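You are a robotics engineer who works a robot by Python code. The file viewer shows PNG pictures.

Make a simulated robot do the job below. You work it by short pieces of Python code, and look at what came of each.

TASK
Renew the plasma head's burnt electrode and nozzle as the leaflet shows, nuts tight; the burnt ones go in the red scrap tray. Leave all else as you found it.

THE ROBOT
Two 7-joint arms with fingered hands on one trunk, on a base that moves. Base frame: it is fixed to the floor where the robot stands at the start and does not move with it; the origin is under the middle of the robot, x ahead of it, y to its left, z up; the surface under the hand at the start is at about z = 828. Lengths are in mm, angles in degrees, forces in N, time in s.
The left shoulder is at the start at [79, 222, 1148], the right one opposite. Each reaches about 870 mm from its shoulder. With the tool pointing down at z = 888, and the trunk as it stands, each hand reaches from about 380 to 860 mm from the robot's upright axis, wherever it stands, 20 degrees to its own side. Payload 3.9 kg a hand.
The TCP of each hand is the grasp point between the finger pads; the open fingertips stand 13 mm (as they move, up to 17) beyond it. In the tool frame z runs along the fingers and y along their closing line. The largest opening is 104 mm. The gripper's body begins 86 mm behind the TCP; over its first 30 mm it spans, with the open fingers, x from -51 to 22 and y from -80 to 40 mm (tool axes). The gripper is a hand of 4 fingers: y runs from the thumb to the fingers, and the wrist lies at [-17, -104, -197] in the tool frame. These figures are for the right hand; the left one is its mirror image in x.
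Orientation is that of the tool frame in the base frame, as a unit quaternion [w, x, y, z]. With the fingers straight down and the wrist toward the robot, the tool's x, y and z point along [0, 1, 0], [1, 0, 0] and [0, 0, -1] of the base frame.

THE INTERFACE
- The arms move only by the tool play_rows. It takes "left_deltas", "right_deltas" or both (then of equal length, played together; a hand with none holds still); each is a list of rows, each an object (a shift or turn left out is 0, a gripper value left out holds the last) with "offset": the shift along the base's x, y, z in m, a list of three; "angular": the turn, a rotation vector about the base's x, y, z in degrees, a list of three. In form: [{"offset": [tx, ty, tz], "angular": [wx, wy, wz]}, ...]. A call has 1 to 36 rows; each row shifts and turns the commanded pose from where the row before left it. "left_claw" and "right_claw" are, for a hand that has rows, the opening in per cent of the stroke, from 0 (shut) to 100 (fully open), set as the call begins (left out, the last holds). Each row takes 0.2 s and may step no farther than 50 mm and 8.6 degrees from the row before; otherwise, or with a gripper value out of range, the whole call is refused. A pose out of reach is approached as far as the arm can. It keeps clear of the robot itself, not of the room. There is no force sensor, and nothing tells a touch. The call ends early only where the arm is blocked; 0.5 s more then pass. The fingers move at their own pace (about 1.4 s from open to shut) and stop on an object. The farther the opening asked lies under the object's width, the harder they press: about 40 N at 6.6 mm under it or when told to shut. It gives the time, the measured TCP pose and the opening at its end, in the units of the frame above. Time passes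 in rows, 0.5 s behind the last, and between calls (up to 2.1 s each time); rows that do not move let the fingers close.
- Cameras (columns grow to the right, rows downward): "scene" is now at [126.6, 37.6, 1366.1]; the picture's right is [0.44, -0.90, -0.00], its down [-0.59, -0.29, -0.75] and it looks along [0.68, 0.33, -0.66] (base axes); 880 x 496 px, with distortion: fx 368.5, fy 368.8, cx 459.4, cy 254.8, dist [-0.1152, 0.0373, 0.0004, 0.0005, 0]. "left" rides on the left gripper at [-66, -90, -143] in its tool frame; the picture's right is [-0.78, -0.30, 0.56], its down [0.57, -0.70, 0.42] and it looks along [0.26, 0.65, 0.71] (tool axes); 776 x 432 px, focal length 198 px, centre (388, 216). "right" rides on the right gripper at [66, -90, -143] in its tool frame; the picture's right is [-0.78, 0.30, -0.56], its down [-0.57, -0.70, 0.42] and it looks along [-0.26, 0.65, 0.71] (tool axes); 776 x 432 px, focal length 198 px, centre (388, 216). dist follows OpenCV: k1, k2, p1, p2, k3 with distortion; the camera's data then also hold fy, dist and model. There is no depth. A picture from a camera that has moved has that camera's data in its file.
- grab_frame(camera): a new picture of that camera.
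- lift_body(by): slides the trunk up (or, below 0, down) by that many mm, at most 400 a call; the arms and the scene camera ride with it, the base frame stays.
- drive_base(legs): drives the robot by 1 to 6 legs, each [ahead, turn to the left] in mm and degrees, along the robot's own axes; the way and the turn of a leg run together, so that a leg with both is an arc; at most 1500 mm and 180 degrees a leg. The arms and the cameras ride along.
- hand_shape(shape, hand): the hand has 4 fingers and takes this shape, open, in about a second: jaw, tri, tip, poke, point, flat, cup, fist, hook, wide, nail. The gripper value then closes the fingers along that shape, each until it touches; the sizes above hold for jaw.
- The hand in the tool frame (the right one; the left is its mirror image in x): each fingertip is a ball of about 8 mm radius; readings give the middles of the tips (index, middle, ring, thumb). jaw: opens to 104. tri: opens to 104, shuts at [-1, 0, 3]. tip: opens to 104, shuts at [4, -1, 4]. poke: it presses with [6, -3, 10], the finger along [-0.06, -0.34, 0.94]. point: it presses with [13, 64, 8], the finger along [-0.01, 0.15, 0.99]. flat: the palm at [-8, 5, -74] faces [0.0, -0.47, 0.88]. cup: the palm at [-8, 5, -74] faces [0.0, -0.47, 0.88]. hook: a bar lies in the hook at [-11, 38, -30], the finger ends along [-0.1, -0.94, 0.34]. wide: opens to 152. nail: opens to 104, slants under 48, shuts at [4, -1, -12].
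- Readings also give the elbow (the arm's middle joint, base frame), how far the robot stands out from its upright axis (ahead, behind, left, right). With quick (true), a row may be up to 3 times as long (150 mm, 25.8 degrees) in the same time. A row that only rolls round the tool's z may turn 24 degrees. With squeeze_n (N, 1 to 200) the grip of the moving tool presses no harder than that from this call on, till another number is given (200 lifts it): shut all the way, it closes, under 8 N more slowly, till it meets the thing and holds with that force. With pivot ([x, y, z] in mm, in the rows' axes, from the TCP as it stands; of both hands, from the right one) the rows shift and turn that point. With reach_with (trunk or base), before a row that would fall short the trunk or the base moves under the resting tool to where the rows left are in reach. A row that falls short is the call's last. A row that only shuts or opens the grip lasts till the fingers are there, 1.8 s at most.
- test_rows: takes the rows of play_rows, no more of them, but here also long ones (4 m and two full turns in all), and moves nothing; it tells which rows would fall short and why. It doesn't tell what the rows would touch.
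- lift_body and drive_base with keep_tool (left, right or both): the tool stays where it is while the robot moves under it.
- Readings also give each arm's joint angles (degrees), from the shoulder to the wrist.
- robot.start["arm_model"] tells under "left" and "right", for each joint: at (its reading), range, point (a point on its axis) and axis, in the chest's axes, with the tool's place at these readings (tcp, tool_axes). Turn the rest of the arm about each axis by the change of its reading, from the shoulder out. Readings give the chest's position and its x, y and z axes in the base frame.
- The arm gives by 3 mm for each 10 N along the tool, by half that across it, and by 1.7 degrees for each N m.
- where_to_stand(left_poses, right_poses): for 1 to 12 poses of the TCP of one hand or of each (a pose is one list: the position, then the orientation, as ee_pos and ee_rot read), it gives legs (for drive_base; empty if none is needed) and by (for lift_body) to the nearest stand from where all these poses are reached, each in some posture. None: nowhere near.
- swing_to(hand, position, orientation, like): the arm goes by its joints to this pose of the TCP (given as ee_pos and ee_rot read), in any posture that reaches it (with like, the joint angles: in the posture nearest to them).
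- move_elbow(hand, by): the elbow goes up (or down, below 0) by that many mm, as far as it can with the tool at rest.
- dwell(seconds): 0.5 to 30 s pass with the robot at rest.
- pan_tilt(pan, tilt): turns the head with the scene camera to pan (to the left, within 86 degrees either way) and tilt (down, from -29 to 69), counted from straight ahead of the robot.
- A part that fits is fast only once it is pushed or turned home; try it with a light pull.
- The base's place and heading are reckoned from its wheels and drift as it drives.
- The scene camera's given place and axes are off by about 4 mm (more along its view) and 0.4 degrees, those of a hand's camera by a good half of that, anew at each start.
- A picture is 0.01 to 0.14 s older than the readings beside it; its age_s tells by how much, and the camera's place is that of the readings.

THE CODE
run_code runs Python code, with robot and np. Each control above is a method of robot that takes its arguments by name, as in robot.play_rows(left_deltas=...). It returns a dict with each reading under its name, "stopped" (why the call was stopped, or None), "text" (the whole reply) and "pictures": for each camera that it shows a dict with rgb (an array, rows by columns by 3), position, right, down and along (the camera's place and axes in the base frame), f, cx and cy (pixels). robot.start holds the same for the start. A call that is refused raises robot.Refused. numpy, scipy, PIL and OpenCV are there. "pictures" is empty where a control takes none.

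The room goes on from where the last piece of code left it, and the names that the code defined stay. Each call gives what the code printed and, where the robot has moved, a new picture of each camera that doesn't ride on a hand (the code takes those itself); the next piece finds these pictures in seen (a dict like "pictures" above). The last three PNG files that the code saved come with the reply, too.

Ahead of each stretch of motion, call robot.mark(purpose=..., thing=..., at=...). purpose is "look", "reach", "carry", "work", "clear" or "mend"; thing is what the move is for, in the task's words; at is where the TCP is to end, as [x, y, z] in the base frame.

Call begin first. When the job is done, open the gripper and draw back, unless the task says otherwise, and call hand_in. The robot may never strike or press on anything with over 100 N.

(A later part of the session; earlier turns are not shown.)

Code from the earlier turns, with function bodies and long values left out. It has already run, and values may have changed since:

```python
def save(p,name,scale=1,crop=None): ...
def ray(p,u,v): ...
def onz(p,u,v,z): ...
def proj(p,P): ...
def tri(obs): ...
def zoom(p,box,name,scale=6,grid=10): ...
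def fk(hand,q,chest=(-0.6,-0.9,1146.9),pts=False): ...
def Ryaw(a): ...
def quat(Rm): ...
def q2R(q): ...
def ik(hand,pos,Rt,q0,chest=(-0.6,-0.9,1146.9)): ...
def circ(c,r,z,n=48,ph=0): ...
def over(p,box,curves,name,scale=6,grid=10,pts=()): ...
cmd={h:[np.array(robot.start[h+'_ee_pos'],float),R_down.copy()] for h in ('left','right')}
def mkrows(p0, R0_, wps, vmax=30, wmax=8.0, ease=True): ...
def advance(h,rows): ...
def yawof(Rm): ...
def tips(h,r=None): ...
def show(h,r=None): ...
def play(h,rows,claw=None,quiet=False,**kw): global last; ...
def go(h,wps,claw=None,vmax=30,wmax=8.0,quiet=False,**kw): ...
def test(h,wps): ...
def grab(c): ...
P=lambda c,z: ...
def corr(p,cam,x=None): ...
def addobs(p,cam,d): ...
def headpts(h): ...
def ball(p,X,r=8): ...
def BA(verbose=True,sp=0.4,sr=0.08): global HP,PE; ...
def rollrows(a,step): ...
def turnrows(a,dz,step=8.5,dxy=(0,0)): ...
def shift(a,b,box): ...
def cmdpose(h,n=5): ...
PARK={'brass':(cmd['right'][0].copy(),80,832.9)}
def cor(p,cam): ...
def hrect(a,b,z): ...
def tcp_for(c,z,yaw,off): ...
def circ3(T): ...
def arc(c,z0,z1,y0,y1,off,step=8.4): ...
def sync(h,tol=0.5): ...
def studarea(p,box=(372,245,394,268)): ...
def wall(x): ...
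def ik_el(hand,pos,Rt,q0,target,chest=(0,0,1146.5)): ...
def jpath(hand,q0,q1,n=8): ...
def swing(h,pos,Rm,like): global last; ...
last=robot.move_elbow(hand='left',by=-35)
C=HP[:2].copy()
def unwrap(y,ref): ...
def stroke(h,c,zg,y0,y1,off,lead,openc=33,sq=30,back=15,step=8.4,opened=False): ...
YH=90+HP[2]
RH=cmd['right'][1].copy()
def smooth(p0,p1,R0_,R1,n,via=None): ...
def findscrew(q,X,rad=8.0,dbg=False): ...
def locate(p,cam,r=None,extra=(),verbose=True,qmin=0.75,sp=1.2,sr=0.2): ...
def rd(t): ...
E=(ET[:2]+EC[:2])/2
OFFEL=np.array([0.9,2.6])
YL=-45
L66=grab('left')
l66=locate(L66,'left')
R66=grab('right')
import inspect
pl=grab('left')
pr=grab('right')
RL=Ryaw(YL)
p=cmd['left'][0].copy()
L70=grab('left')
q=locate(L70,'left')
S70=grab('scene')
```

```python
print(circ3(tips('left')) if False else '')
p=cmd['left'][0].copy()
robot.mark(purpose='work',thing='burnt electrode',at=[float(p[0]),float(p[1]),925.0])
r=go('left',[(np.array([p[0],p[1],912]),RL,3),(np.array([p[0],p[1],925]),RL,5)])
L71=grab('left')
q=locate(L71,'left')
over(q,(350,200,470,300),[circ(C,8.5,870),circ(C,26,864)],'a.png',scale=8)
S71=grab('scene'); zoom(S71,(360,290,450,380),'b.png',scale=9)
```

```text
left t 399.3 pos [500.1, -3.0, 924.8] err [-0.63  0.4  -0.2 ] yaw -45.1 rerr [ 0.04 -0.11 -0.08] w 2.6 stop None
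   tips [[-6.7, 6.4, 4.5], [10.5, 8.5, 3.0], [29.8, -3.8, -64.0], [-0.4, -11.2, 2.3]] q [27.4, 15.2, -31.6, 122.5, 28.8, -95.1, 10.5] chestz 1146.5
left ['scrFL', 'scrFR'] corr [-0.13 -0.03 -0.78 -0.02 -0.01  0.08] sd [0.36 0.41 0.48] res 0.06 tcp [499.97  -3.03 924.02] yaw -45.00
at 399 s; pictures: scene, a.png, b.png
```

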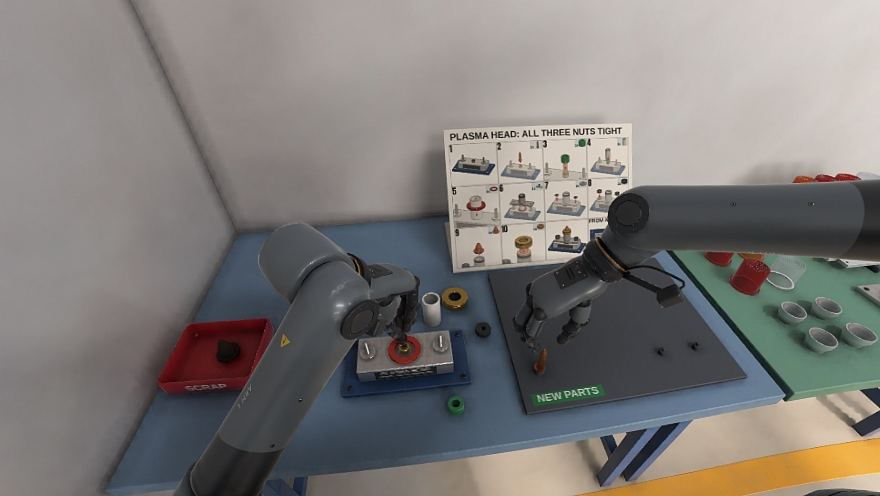

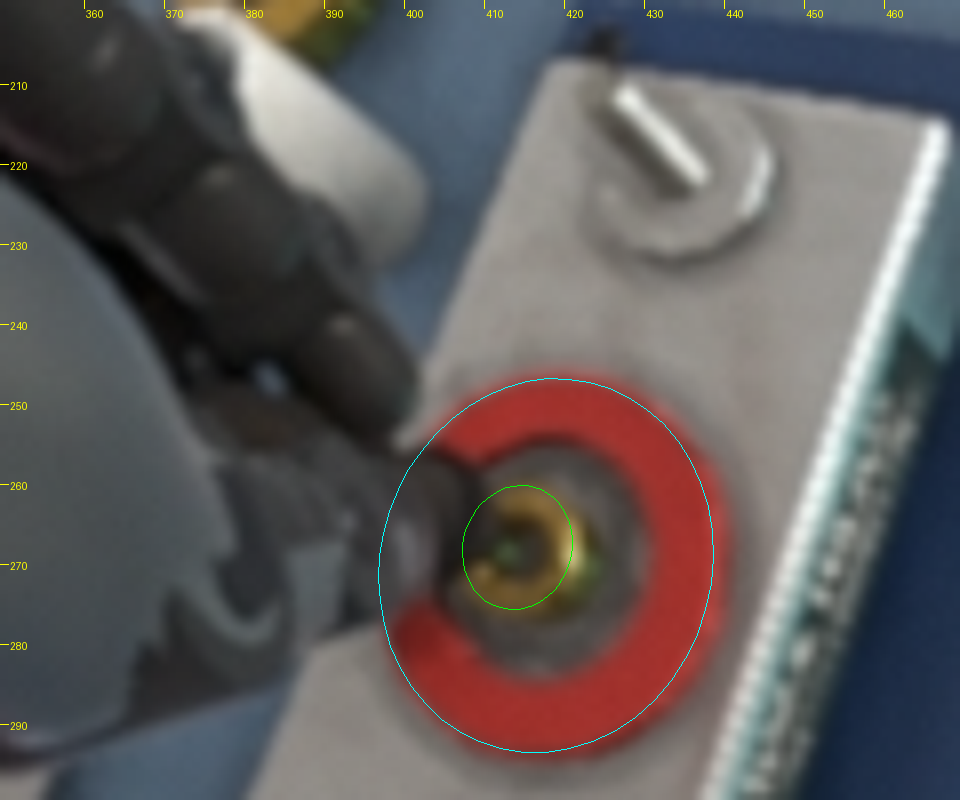

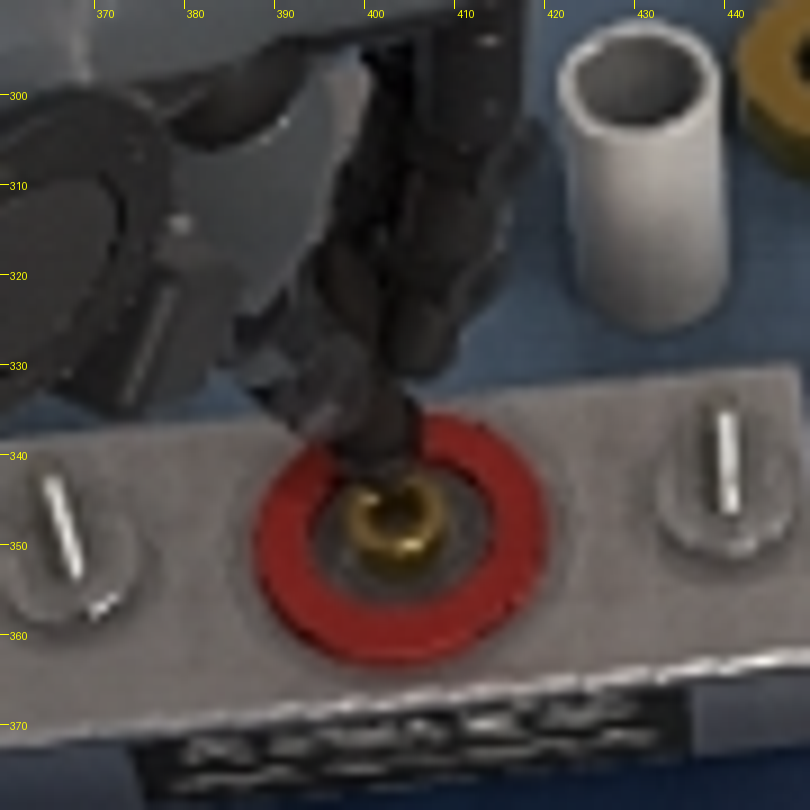

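```python
from scipy.spatial.transform import Rotation as Rot
sc=corr(S71,'scene')
zoom(S71,(150,305,290,405),'b.png',scale=6)
print(onz(sc,228,353,828))
Rt=Rot.from_rotvec(np.radians(-28)*np.array([np.sin(np.radians(10)),np.cos(np.radians(10)),0])).as_matrix()@Ryaw(-30)
print(Rt[:,2])
endp=np.array([588,272,827.0])-41*Rt[:,2]
print(endp)
print(last['left_elbow'])
q=np.array(last['left_joint angles'])
for tg in (-95,-85,-75,-65):
    try:
        print(tg, ik_el('left',endp,Rt,q,tg))
    except Exception as e: print(e)
print(test('left',[(np.array([503,5,950.]),RL),(np.array([560,265,930.]),Ryaw(-32)),(endp,Rt)]))
```

```text
[578.68 311.11 828.  ]
[ 0.46 -0.08 -0.88]
[569.04 275.34 863.2 ]
[236.9, 269.3, 908.2]
-95 (array([ 17.72, -23.  ,  33.97, 121.01,  22.97, -83.33, -62.95]), np.float64(0.1657829939639314))
-85 (array([ 17.67, -23.  ,  33.93, 121.02,  22.97, -83.28, -62.93]), np.float64(0.024407735672843746))
-75 (array([  6.21,  -8.8 ,  20.09, 121.67,  31.18, -75.  , -49.88]), np.float64(1.2297999042892728e-12))
-65 (array([ -0.65,   7.09,  10.51, 122.16,  37.53, -65.  , -37.46]), np.float64(1.5790763465446257e-13))
every row is in reach
left fingertips at the last pose, as now bent (base frame): [[572.0, 266.0, 861.0], [581.0, 280.0, 866.0], [550.0, 308.0, 923.0], [561.0, 280.0, 857.0]]
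{'stopped': None, 'text': 'every row is in reach\nleft fingertips at the last pose, as now bent (base frame): [[572.0, 266.0, 861.0], [581.0, 280.0, 866.0], [550.0, 308.0, 923.0], [561.0, 280.0, 857.0]]', 'every row is in reach': '', 'left fingertips at the last pose, as now bent (base frame)': [[572.0, 266.0, 861.0], [581.0, 280.0, 866.0], [550.0, 308.0, 923.0], [561.0, 280.0, 857.0]], 'pictures': {}}
at 399 s; pictures: scene, b.png
```

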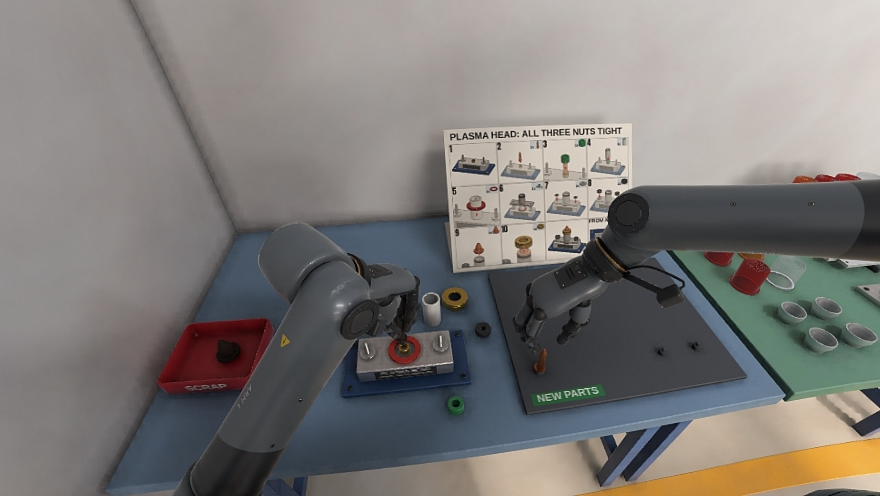

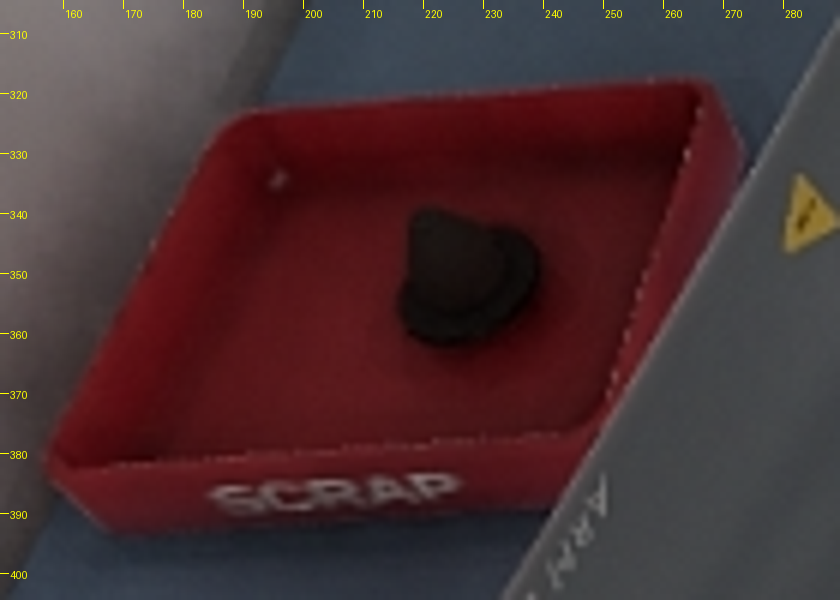

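```python
Rt=Rot.from_rotvec(np.radians(-22)*np.array([np.sin(np.radians(10)),np.cos(np.radians(10)),0])).as_matrix()@Ryaw(-30)
endp=np.array([582,272,827.5])-41*Rt[:,2]
Rm_=Rot.from_rotvec(np.radians(-10)*np.array([np.sin(np.radians(10)),np.cos(np.radians(10)),0])).as_matrix()@Ryaw(-34)
robot.mark(purpose='carry',thing='burnt electrode',at=[float(x) for x in endp])
r=go('left',[(np.array([503,0,948.]),RL,14),(np.array([520,80,950.]),Ryaw(-42),28),(np.array([552,225,932.]),Rm_,30)])
print(r['left_elbow'],r['stands out'],endp)
```

```text
left t 401.9 pos [552.3, 223.5, 933.4] err [ 0.3 -1.5  1.4] yaw -34.4 rerr [ 0.3  -0.15 -0.06] w 3.0 stop None
   tips [[-6.7, 6.4, 4.5], [10.5, 8.5, 3.0], [29.8, -3.8, -64.0], [-0.4, -11.2, 2.3]] q [12.5, 26.6, -0.8, 126.1, 40.0, -86.3, -8.7] chestz 1145.6
[163.7, 347.5, 900.3] [600.0, 235.0, 418.0, 561.0] [566.87 274.67 865.51]
at 402 s; pictures: scene
```

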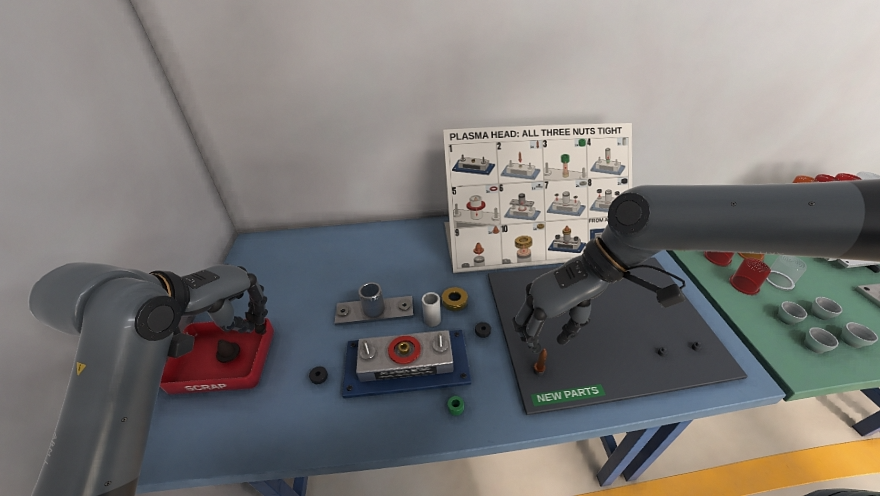

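```python
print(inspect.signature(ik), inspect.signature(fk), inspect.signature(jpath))
q=np.array(last['left_joint angles'])
print(fk('left',q))
w=np.array([17,-104,-197.])
print('wrist now',cmd['left'][0]+cmd['left'][1]@w)
for yw in (-30,-20,-10,0):
    Rt=Rot.from_rotvec(np.radians(-22)*np.array([np.sin(np.radians(5)),np.cos(np.radians(5)),0])).as_matrix()@Ryaw(yw)
    endp=np.array([582,272,827.5])-41*Rt[:,2]
    s=ik('left',endp,Rt,q)
    print(yw,endp+Rt@w,s, fk('left',s[0]))
L72=grab('left'); save(L72,'a.png',scale=2,crop=None)
```

```text
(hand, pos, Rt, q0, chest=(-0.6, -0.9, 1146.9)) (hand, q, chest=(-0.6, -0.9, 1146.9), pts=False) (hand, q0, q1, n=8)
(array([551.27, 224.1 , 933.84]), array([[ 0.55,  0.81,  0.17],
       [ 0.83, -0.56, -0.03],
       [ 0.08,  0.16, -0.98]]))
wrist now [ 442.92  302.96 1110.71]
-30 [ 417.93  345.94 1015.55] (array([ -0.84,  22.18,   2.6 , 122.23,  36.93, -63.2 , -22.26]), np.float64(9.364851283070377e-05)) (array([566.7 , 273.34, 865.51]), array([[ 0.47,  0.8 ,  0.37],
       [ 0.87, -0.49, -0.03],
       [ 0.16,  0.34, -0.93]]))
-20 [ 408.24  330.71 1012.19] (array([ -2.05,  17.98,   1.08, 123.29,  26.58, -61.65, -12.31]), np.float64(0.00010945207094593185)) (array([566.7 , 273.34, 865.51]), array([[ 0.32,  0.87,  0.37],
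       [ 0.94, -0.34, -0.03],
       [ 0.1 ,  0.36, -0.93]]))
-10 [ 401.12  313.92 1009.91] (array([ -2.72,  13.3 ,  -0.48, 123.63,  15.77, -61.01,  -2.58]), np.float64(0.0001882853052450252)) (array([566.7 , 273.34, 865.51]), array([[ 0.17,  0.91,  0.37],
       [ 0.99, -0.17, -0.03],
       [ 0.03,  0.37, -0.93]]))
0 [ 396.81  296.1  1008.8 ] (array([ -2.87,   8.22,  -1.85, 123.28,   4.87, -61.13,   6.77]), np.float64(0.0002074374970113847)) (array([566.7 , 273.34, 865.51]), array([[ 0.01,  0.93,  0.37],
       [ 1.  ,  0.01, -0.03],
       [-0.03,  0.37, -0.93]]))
at 402 s; pictures: a.png
```

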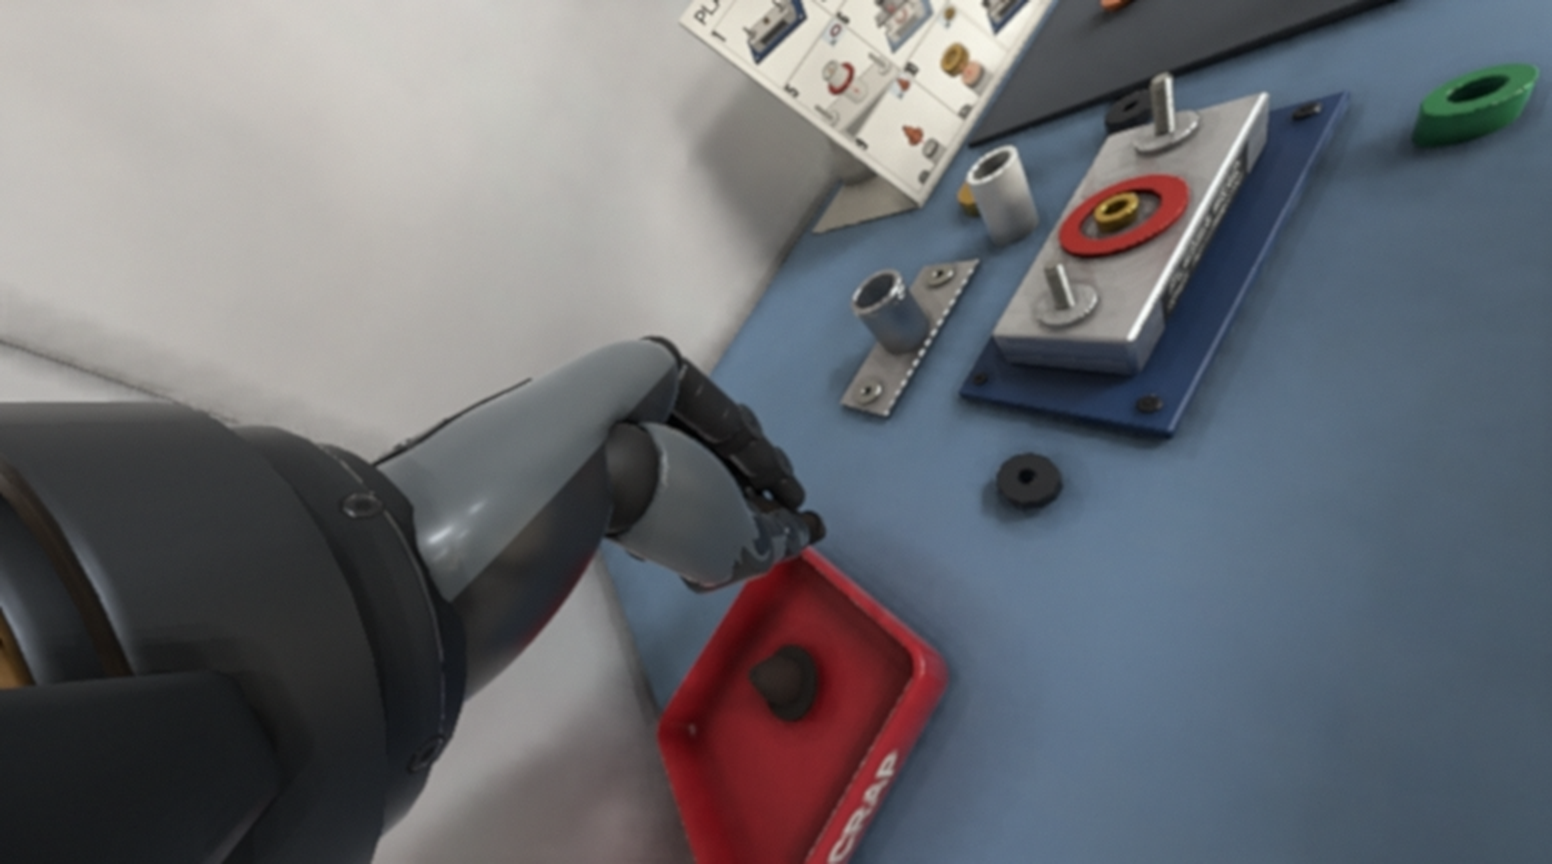

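```python
Rt=Rot.from_rotvec(np.radians(-22)*np.array([np.sin(np.radians(3)),np.cos(np.radians(3)),0])).as_matrix()@Ryaw(-15)
endp=np.array([584,271,827.0])-41*Rt[:,2]
Rm_=Rot.from_rotvec(np.radians(-18)*np.array([np.sin(np.radians(5)),np.cos(np.radians(5)),0])).as_matrix()@Ryaw(-20)
robot.mark(purpose='carry',thing='burnt electrode',at=[float(x) for x in endp])
r=go('left',[(np.array([564,270,912.]),Rm_,22),(endp+[0,0,10],Rt,16),(endp,Rt,5)])
print(r['left_elbow'],r['stands out'],endp)
L73=grab('left'); save(L73,'a.png',scale=2)
```

```text
left t 403.9 pos [569.6, 271.3, 864.4] err [ 0.94 -0.5  -0.61] yaw -15.8 rerr [-0.05 -0.16  0.09] w 3.0 stop None
   tips [[-7.6, 6.5, 2.6], [10.5, 8.5, 3.0], [29.8, -3.8, -64.0], [-0.4, -11.2, 2.3]] q [-2.5, 16.3, -1.0, 123.4, 19.7, -60.4, -6.3] chestz 1145.7
[87.6, 304.3, 865.6] [610.0, 235.0, 366.0, 561.0] [568.66 271.8  865.01]
at 404 s; pictures: scene, a.png
```

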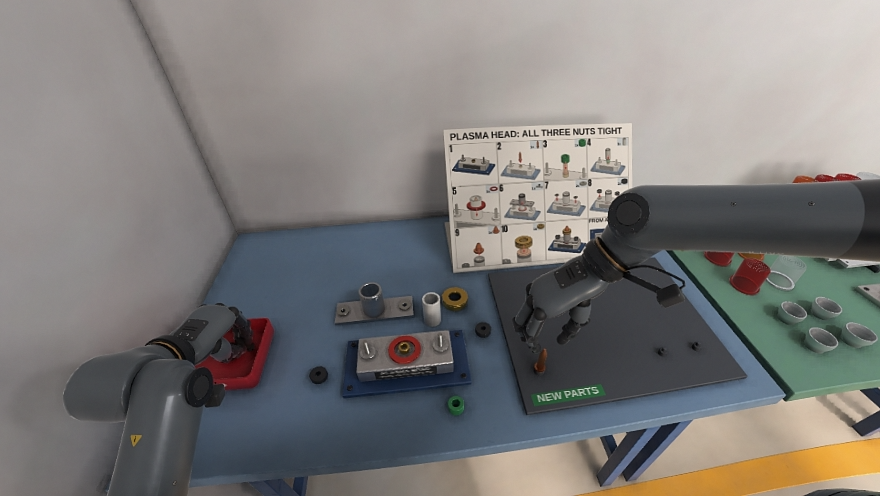

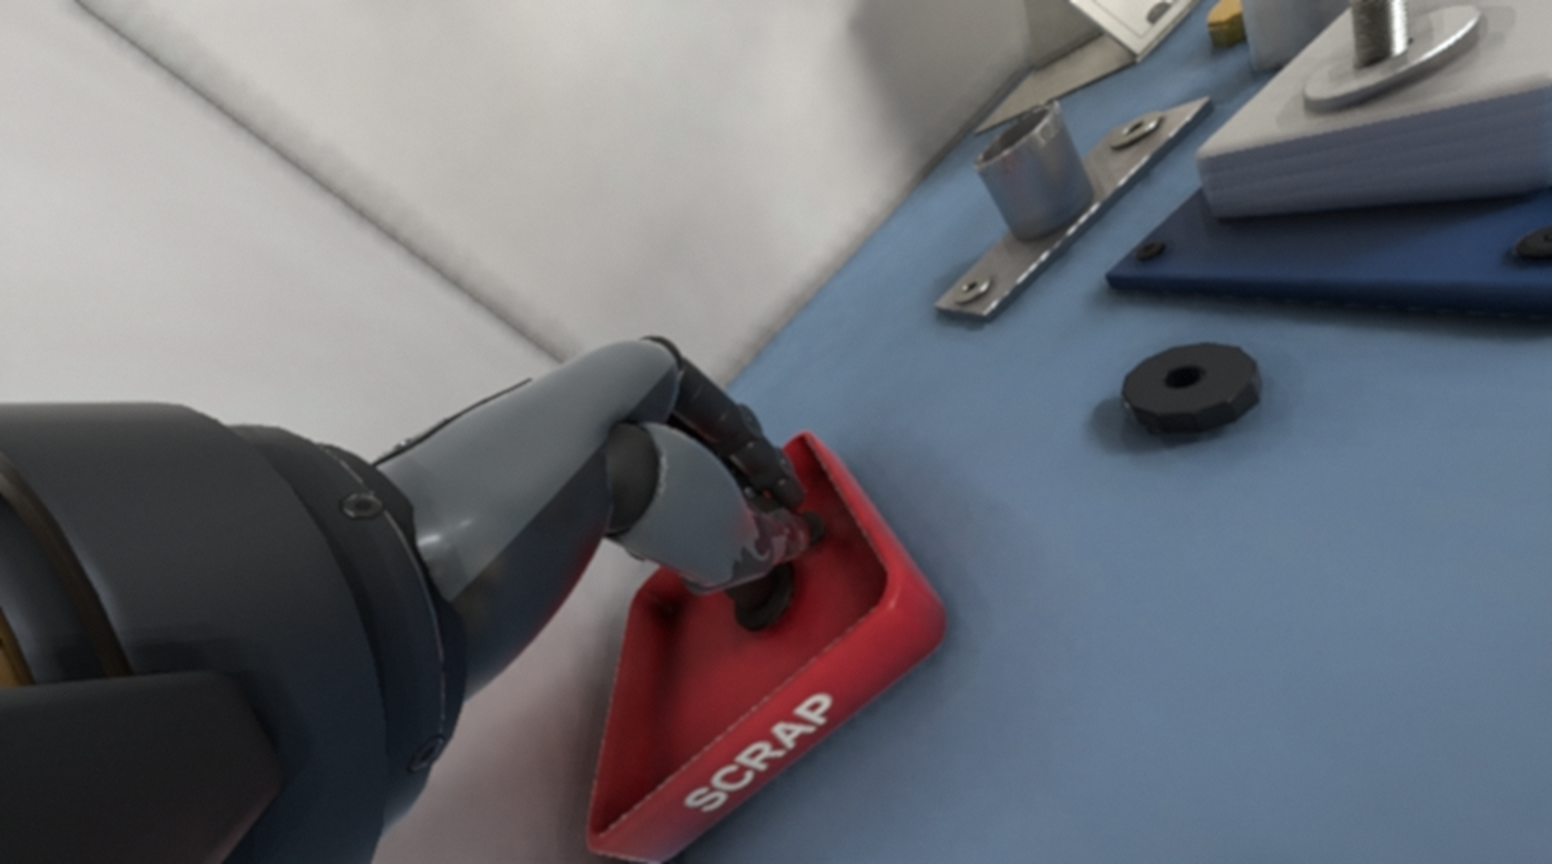

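```python
WL=np.array([560,245,935.]); RWL=Rot.from_rotvec(np.radians(-10)*np.array([np.sin(np.radians(10)),np.cos(np.radians(10)),0])).as_matrix()@Ryaw(-33)
robot.mark(purpose='clear',thing='burnt electrode',at=[560.,245.,935.])
r=play('left',[{},{},{}],claw=38)
r=go('left',[(endp+[2,0,28],Rt,12),(WL,RWL,20)])
print(r['left_elbow'],r['stands out'])
L74=grab('left'); save(L74,'a.png',scale=2)
```

```text
left t 405.8 pos [569.7, 271.1, 864.5] err [ 1.04 -0.7  -0.51] yaw -15.8 rerr [-0.03 -0.    0.09] w 39.9 stop None
   tips [[-8.8, 27.0, 4.2], [11.3, 26.7, 4.8], [30.2, -6.5, -54.3], [-0.2, -29.2, 3.5]] q [-2.5, 16.3, -1.0, 123.4, 19.7, -60.5, -6.3] chestz 1145.7
left t 407.4 pos [559.5, 244.1, 933.6] err [-0.5 -0.9 -1.4] yaw -33.5 rerr [-0.22 -0.23 -0.18] w 39.9 stop None
   tips [[-8.8, 27.0, 4.2], [11.3, 26.7, 4.8], [30.2, -6.5, -54.3], [-0.2, -29.2, 3.5]] q [12.7, 27.8, 1.9, 124.2, 42.5, -85.7, -10.0] chestz 1145.7
[165.6, 353.2, 905.4] [618.0, 235.0, 425.0, 561.0]
at 407 s; pictures: scene, a.png
```

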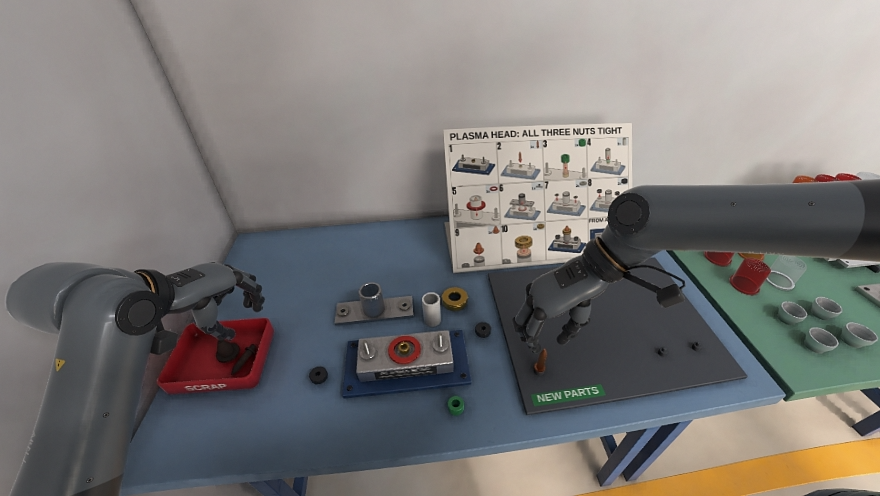

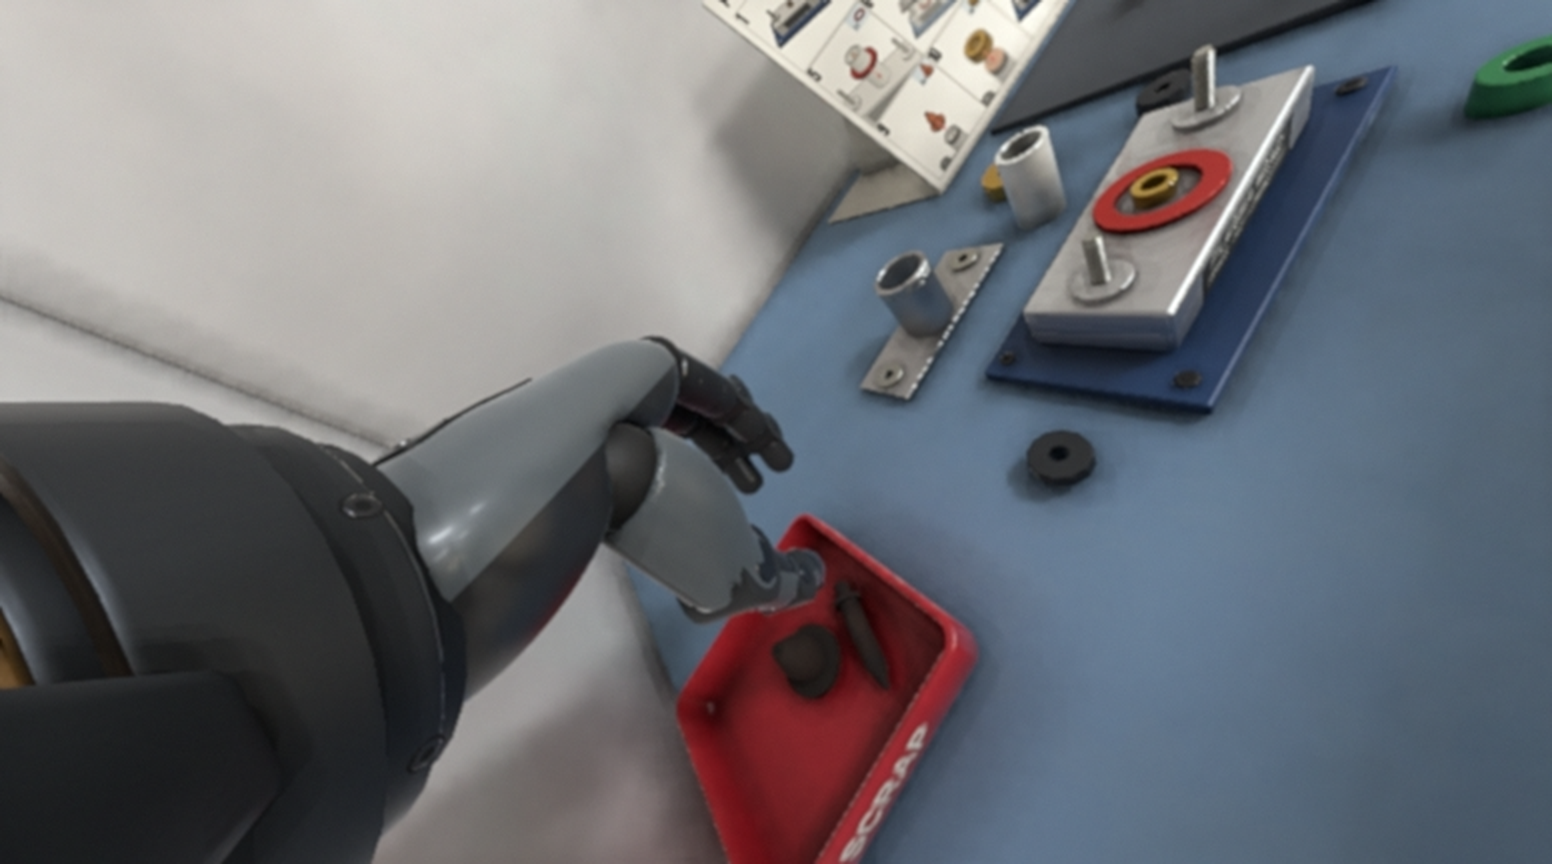

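```python
R75=grab('right'); S75=grab('scene')
qr=corr(R75,'right')
over(qr,(320,230,420,310),[circ(E,6,878),circ(E,6,841),circ(E,7,828),circ(E,1,889)],'a.png',scale=9)
sc=corr(S75,'scene')
over(sc,(505,310,595,390),[circ(E,6,878),circ(E,6,841),circ(E,7,828),circ(E,1,889)],'b.png',scale=9)
print(cmd['right'],cmdpose('right'), last['right_ee_pos'])
print(PARK)
```

```text
[array([ 435.44, -222.46,  915.  ]), array([[-1.  ,  0.08,  0.  ],
       [ 0.08,  1.  ,  0.  ],
       [ 0.  ,  0.  , -1.  ]])] [ 435.5  -222.7   914.75] [435.6, -221.0, 914.7]
{'brass': (array([ 630.1, -115.4,  830.2]), 80, 832.9), 'nutR': (array([ 540. , -150. ,  832.3]), -5, 832.8), 'nutL': (array([505. , 145. , 832.3]), 145, 833.0), 'housing': (array([635. ,  45. , 863.5]), array([[-1.  ,  0.08,  0.  ],
       [ 0.08,  1.  ,  0.  ],
       [ 0.  ,  0.  , -1.  ]]), 865.2), 'sleeve': (array([592. , -66. , 871.8]), array([[-1.  ,  0.08,  0.  ],
       [ 0.08,  1.  ,  0.  ],
       [ 0.  ,  0.  , -1.  ]]), 872.5), 'green': (array([405. , -72. , 832.5]), array([[-0.98, -0.17,  0.  ],
       [-0.17,  0.98,  0.  ],
       [ 0.  ,  0.  , -1.  ]]), 833.2)}
at 407 s; pictures: scene, a.png, b.png
```

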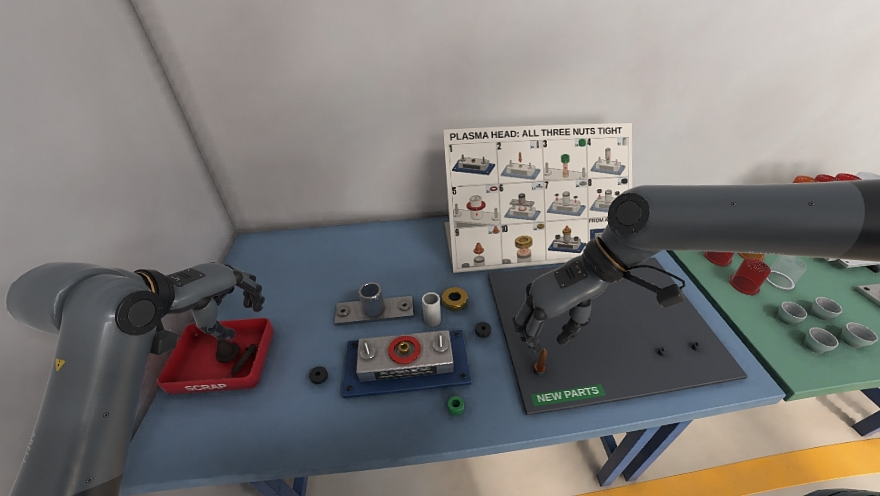

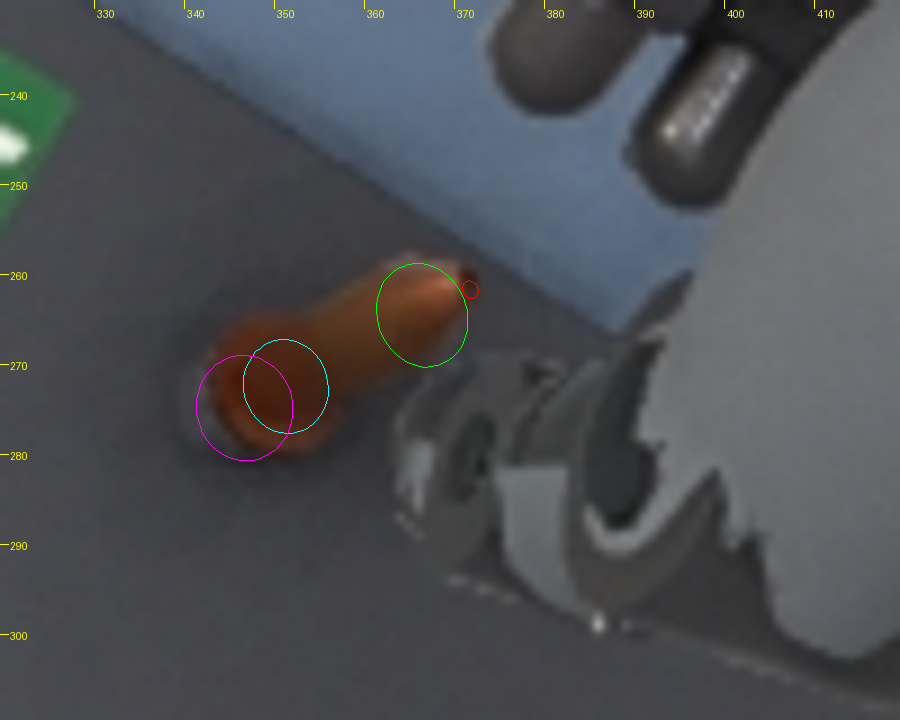

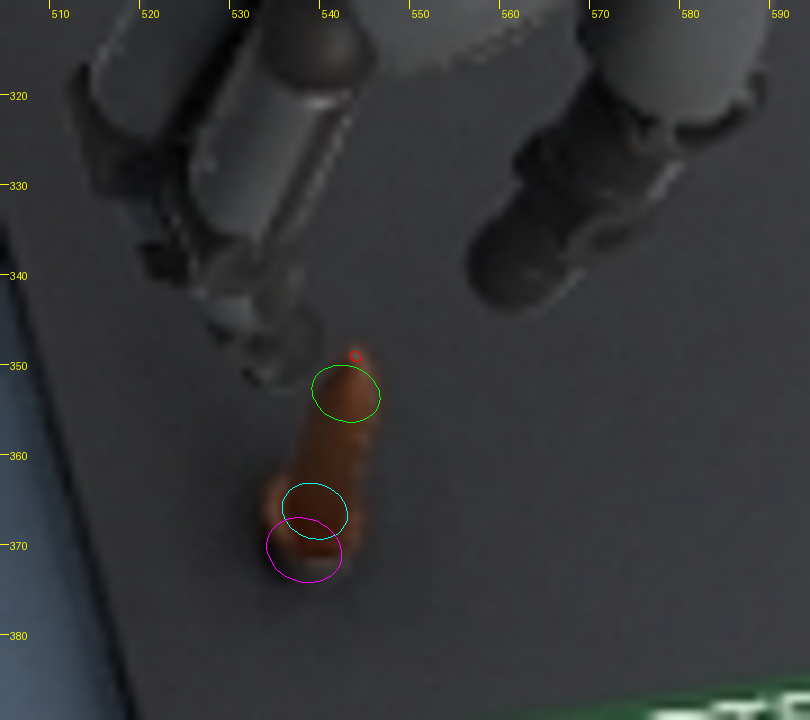

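```python
OFFE=np.array([-1.0,1.3])
tg=tcp_for(E,864,YH,OFFE)
robot.mark(purpose='reach',thing='new electrode',at=[float(x) for x in tg])
r=go('right',[(tg,RH,12)])
R76=grab('right')
r=play('right',[{},{},{}],claw=0,squeeze_n=25)
R77=grab('right'); S77=grab('scene')
over(corr(R76,'right'),(330,210,430,290),[circ(E,6,878),circ(E,8.5,841),circ(E,1,889)],'a.png',scale=9)
over(corr(R77,'right'),(330,210,430,290),[circ(E,6,878),circ(E,8.5,841),circ(E,1,889)],'c.png',scale=9)
over(corr(S77,'scene'),(505,310,595,390),[circ(E,6,878),circ(E,8.5,841),circ(E,1,889)],'b.png',scale=9)
```

```text
right t 408.9 pos [436.5, -221.7, 862.3] err [ 1.26 -0.56 -1.7 ] yaw 85.1 rerr [ 0.12  0.11 -0.45] w 26.4 stop None
   tips [[9.1, 21.0, 4.2], [-10.6, 20.7, 4.6], [-29.6, -6.8, -54.2], [-0.2, -22.0, 3.2]] q [99.9, 92.5, -116.8, 125.2, 132.8, -38.0, -65.1] chestz 1145.1
right t 410.6 pos [436.0, -221.4, 862.5] err [ 0.76 -0.26 -1.5 ] yaw 85.1 rerr [ 0.12  0.22 -0.45] w 3.2 stop None
   tips [[7.1, 2.7, 2.7], [-11.4, 10.5, 3.6], [-30.6, -6.4, -59.1], [-0.3, -9.2, 2.0]] q [99.9, 92.6, -116.8, 125.3, 132.9, -38.0, -65.1] chestz 1145.2
at 411 s; pictures: scene, a.png, c.png, b.png
```

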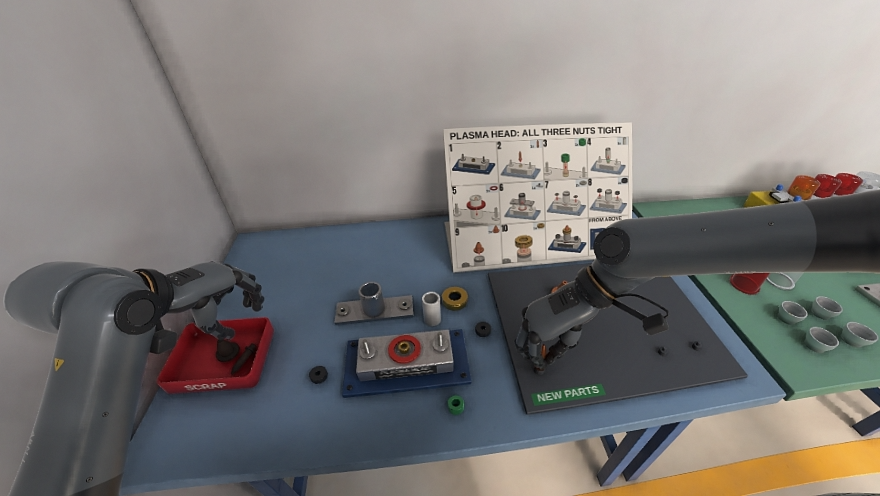

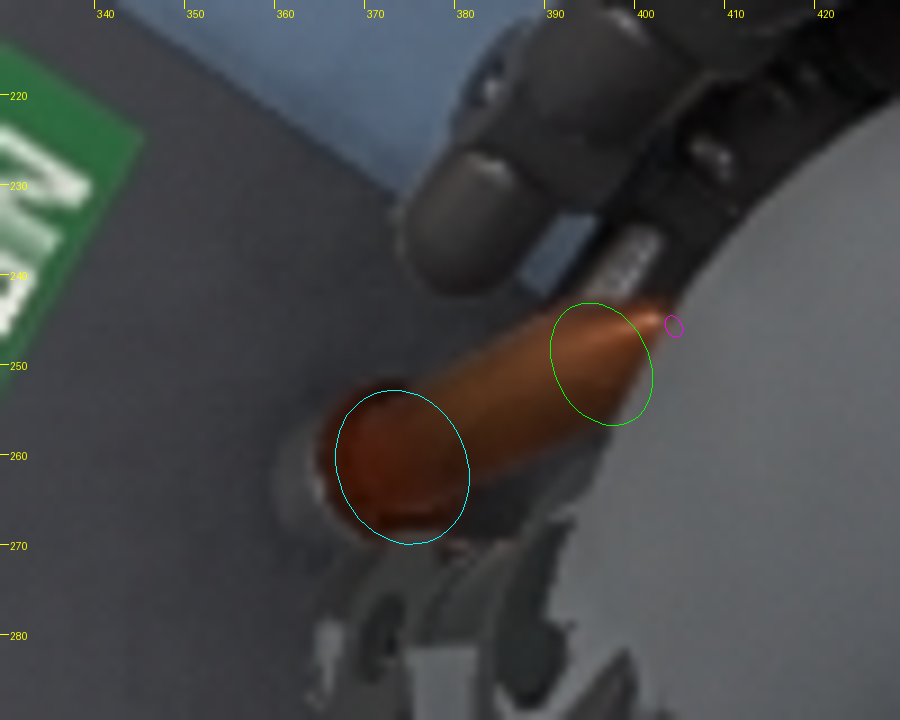

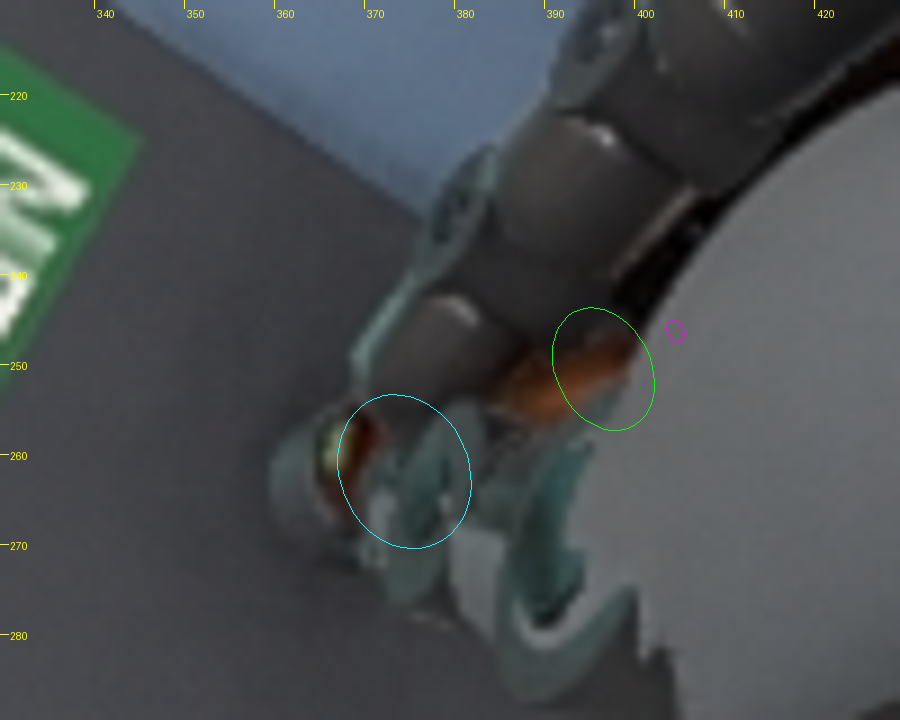

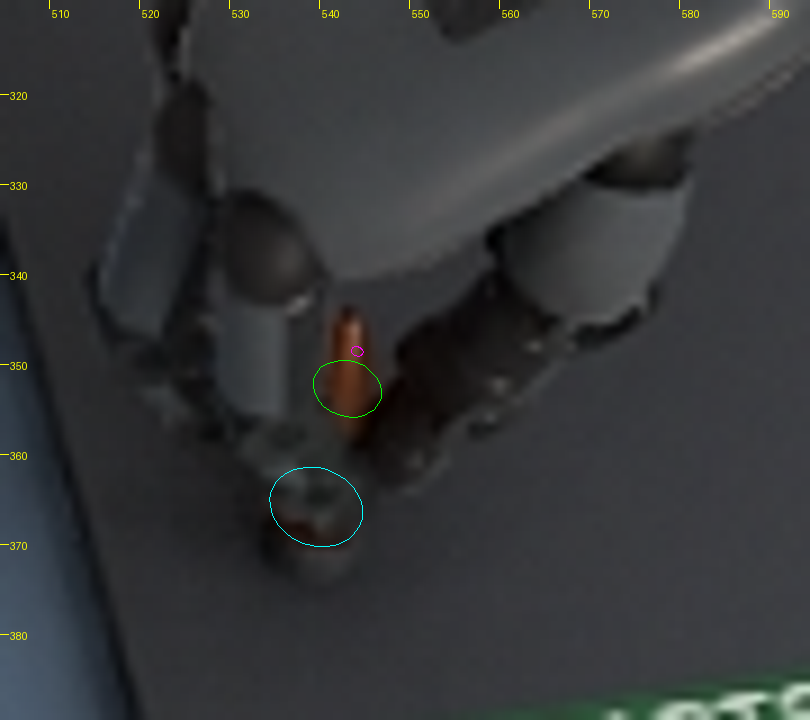

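```python
p=cmd['right'][0].copy()
robot.mark(purpose='carry',thing='new electrode',at=[float(p[0]-3.5),float(p[1]),885.])
r=go('right',[(p+[-3.6,0,0],RH,2)])
S78=grab('scene'); R78=grab('right')
over(corr(S78,'scene'),(505,310,595,390),[circ(E,6,878),circ(E,8.5,841),circ(E,1,889)],'b.png',scale=9)
over(corr(R78,'right'),(330,210,430,290),[circ(E,6,878),circ(E,8.5,841),circ(E,1,889)],'c.png',scale=9)
```

```text
right t 411.5 pos [432.5, -220.3, 863.4] err [ 0.86  0.84 -0.6 ] yaw 84.8 rerr [ 0.23  0.11 -0.68] w 2.4 stop None
   tips [[6.8, 1.9, 2.3], [-11.4, 10.5, 3.6], [-29.6, -5.5, -63.9], [-0.3, -9.2, 2.0]] q [100.1, 93.1, -116.9, 125.9, 132.4, -37.9, -64.8] chestz 1145.2
at 411 s; pictures: scene, b.png, c.png
```

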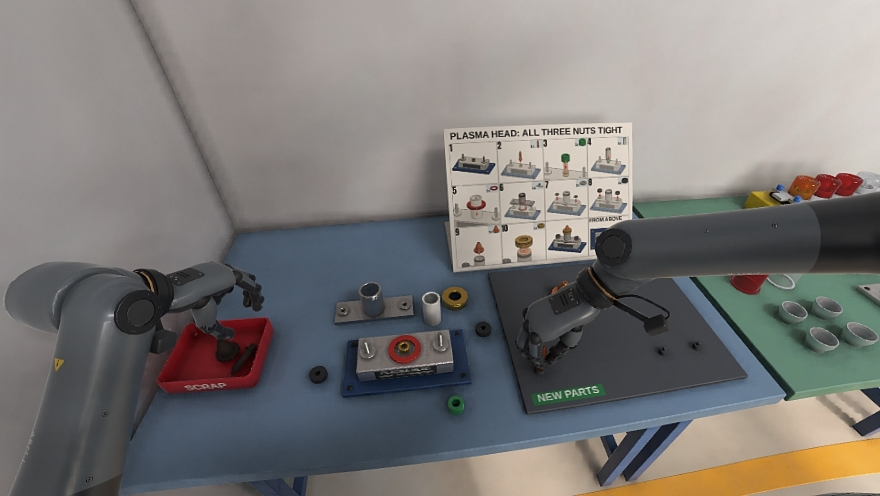

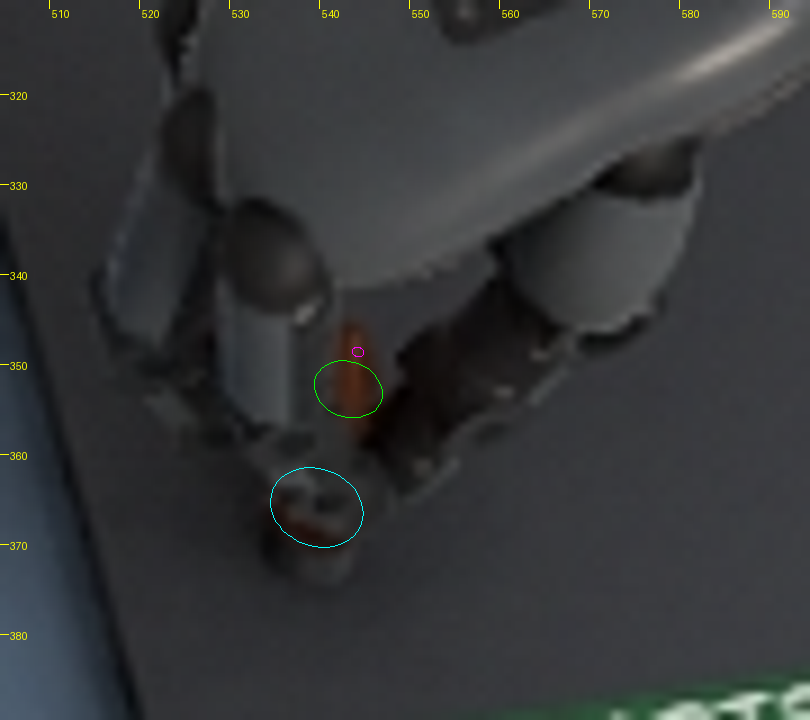

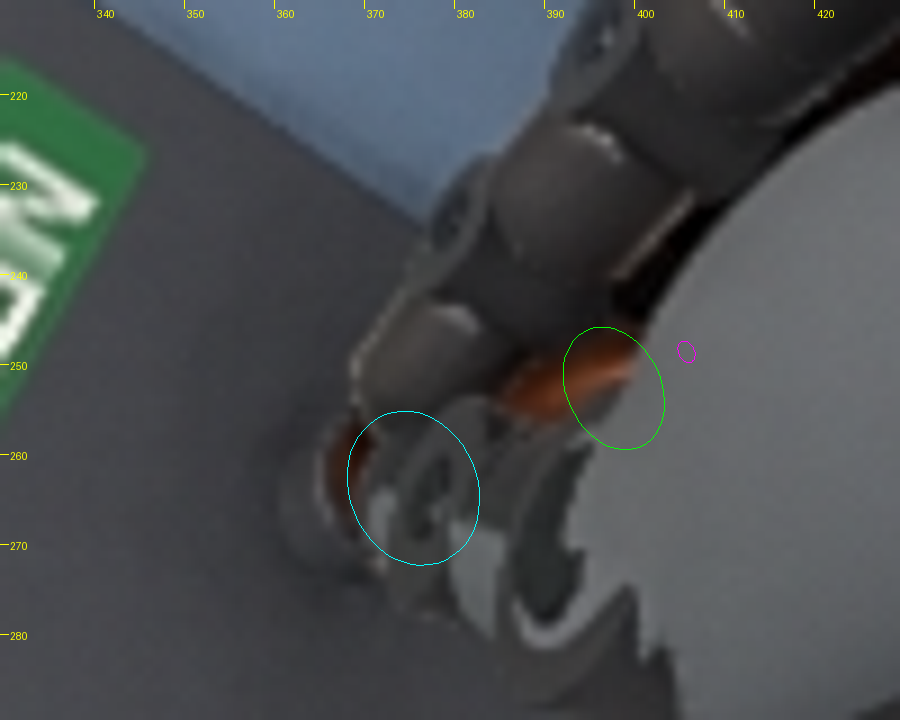

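```python
p=cmd['right'][0].copy()
tg=tcp_for(C,918,YH,np.array([-4.0,1.0]))
robot.mark(purpose='carry',thing='new electrode',at=[float(x) for x in tg])
r=go('right',[(p+[0,0,14],RH,4),(p+[2,10,55],RH,16),(np.array([470,-110,940.]),RH,30),(tg+[0,-6,16],RH,25),(tg,RH,8)])
R79=grab('right'); S79=grab('scene'); L79=grab('left')
qr=locate(R79,'right'); ql=locate(L79,'left'); sc=corr(S79,'scene')
cv=[circ(C,8.5,870),circ(C,4.5,870),circ(C,4.5,883),circ(C,8.5,895)]
over(qr,(330,220,420,300),cv,'a.png',scale=10)
over(ql,(520,10,620,120),cv,'c.png',scale=8)
over(sc,(370,290,440,370),cv,'b.png',scale=11)
```

```text
right t 415.5 pos [498.3, -6.1, 917.9] err [-0.84 -0.81 -0.1 ] yaw 85.0 rerr [ 0.01  0.23 -0.57] w 2.4 stop None
   tips [[7.1, 0.8, 1.9], [-11.4, 10.5, 3.6], [-30.0, -3.6, -63.7], [-0.3, -9.2, 2.0]] q [108.4, 57.9, -108.5, 114.3, 128.4, -28.5, -32.6] chestz 1145.2
right ['scrFL', 'scrFR', 'scrBR'] corr [ 0.13  0.45 -0.9  -0.04 -0.03 -0.01] sd [0.34 0.29 0.45] res 0.14 tcp [498.43  -5.65 917.  ] yaw 84.95
left ['scrFL', 'scrBL'] corr [ 0.22 -0.49  0.26 -0.04  0.07  0.13] sd [0.54 0.62 0.81] res 0.15 tcp [560.52 245.71 933.46] yaw -33.35
at 416 s; pictures: scene, a.png, c.png, b.png
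```

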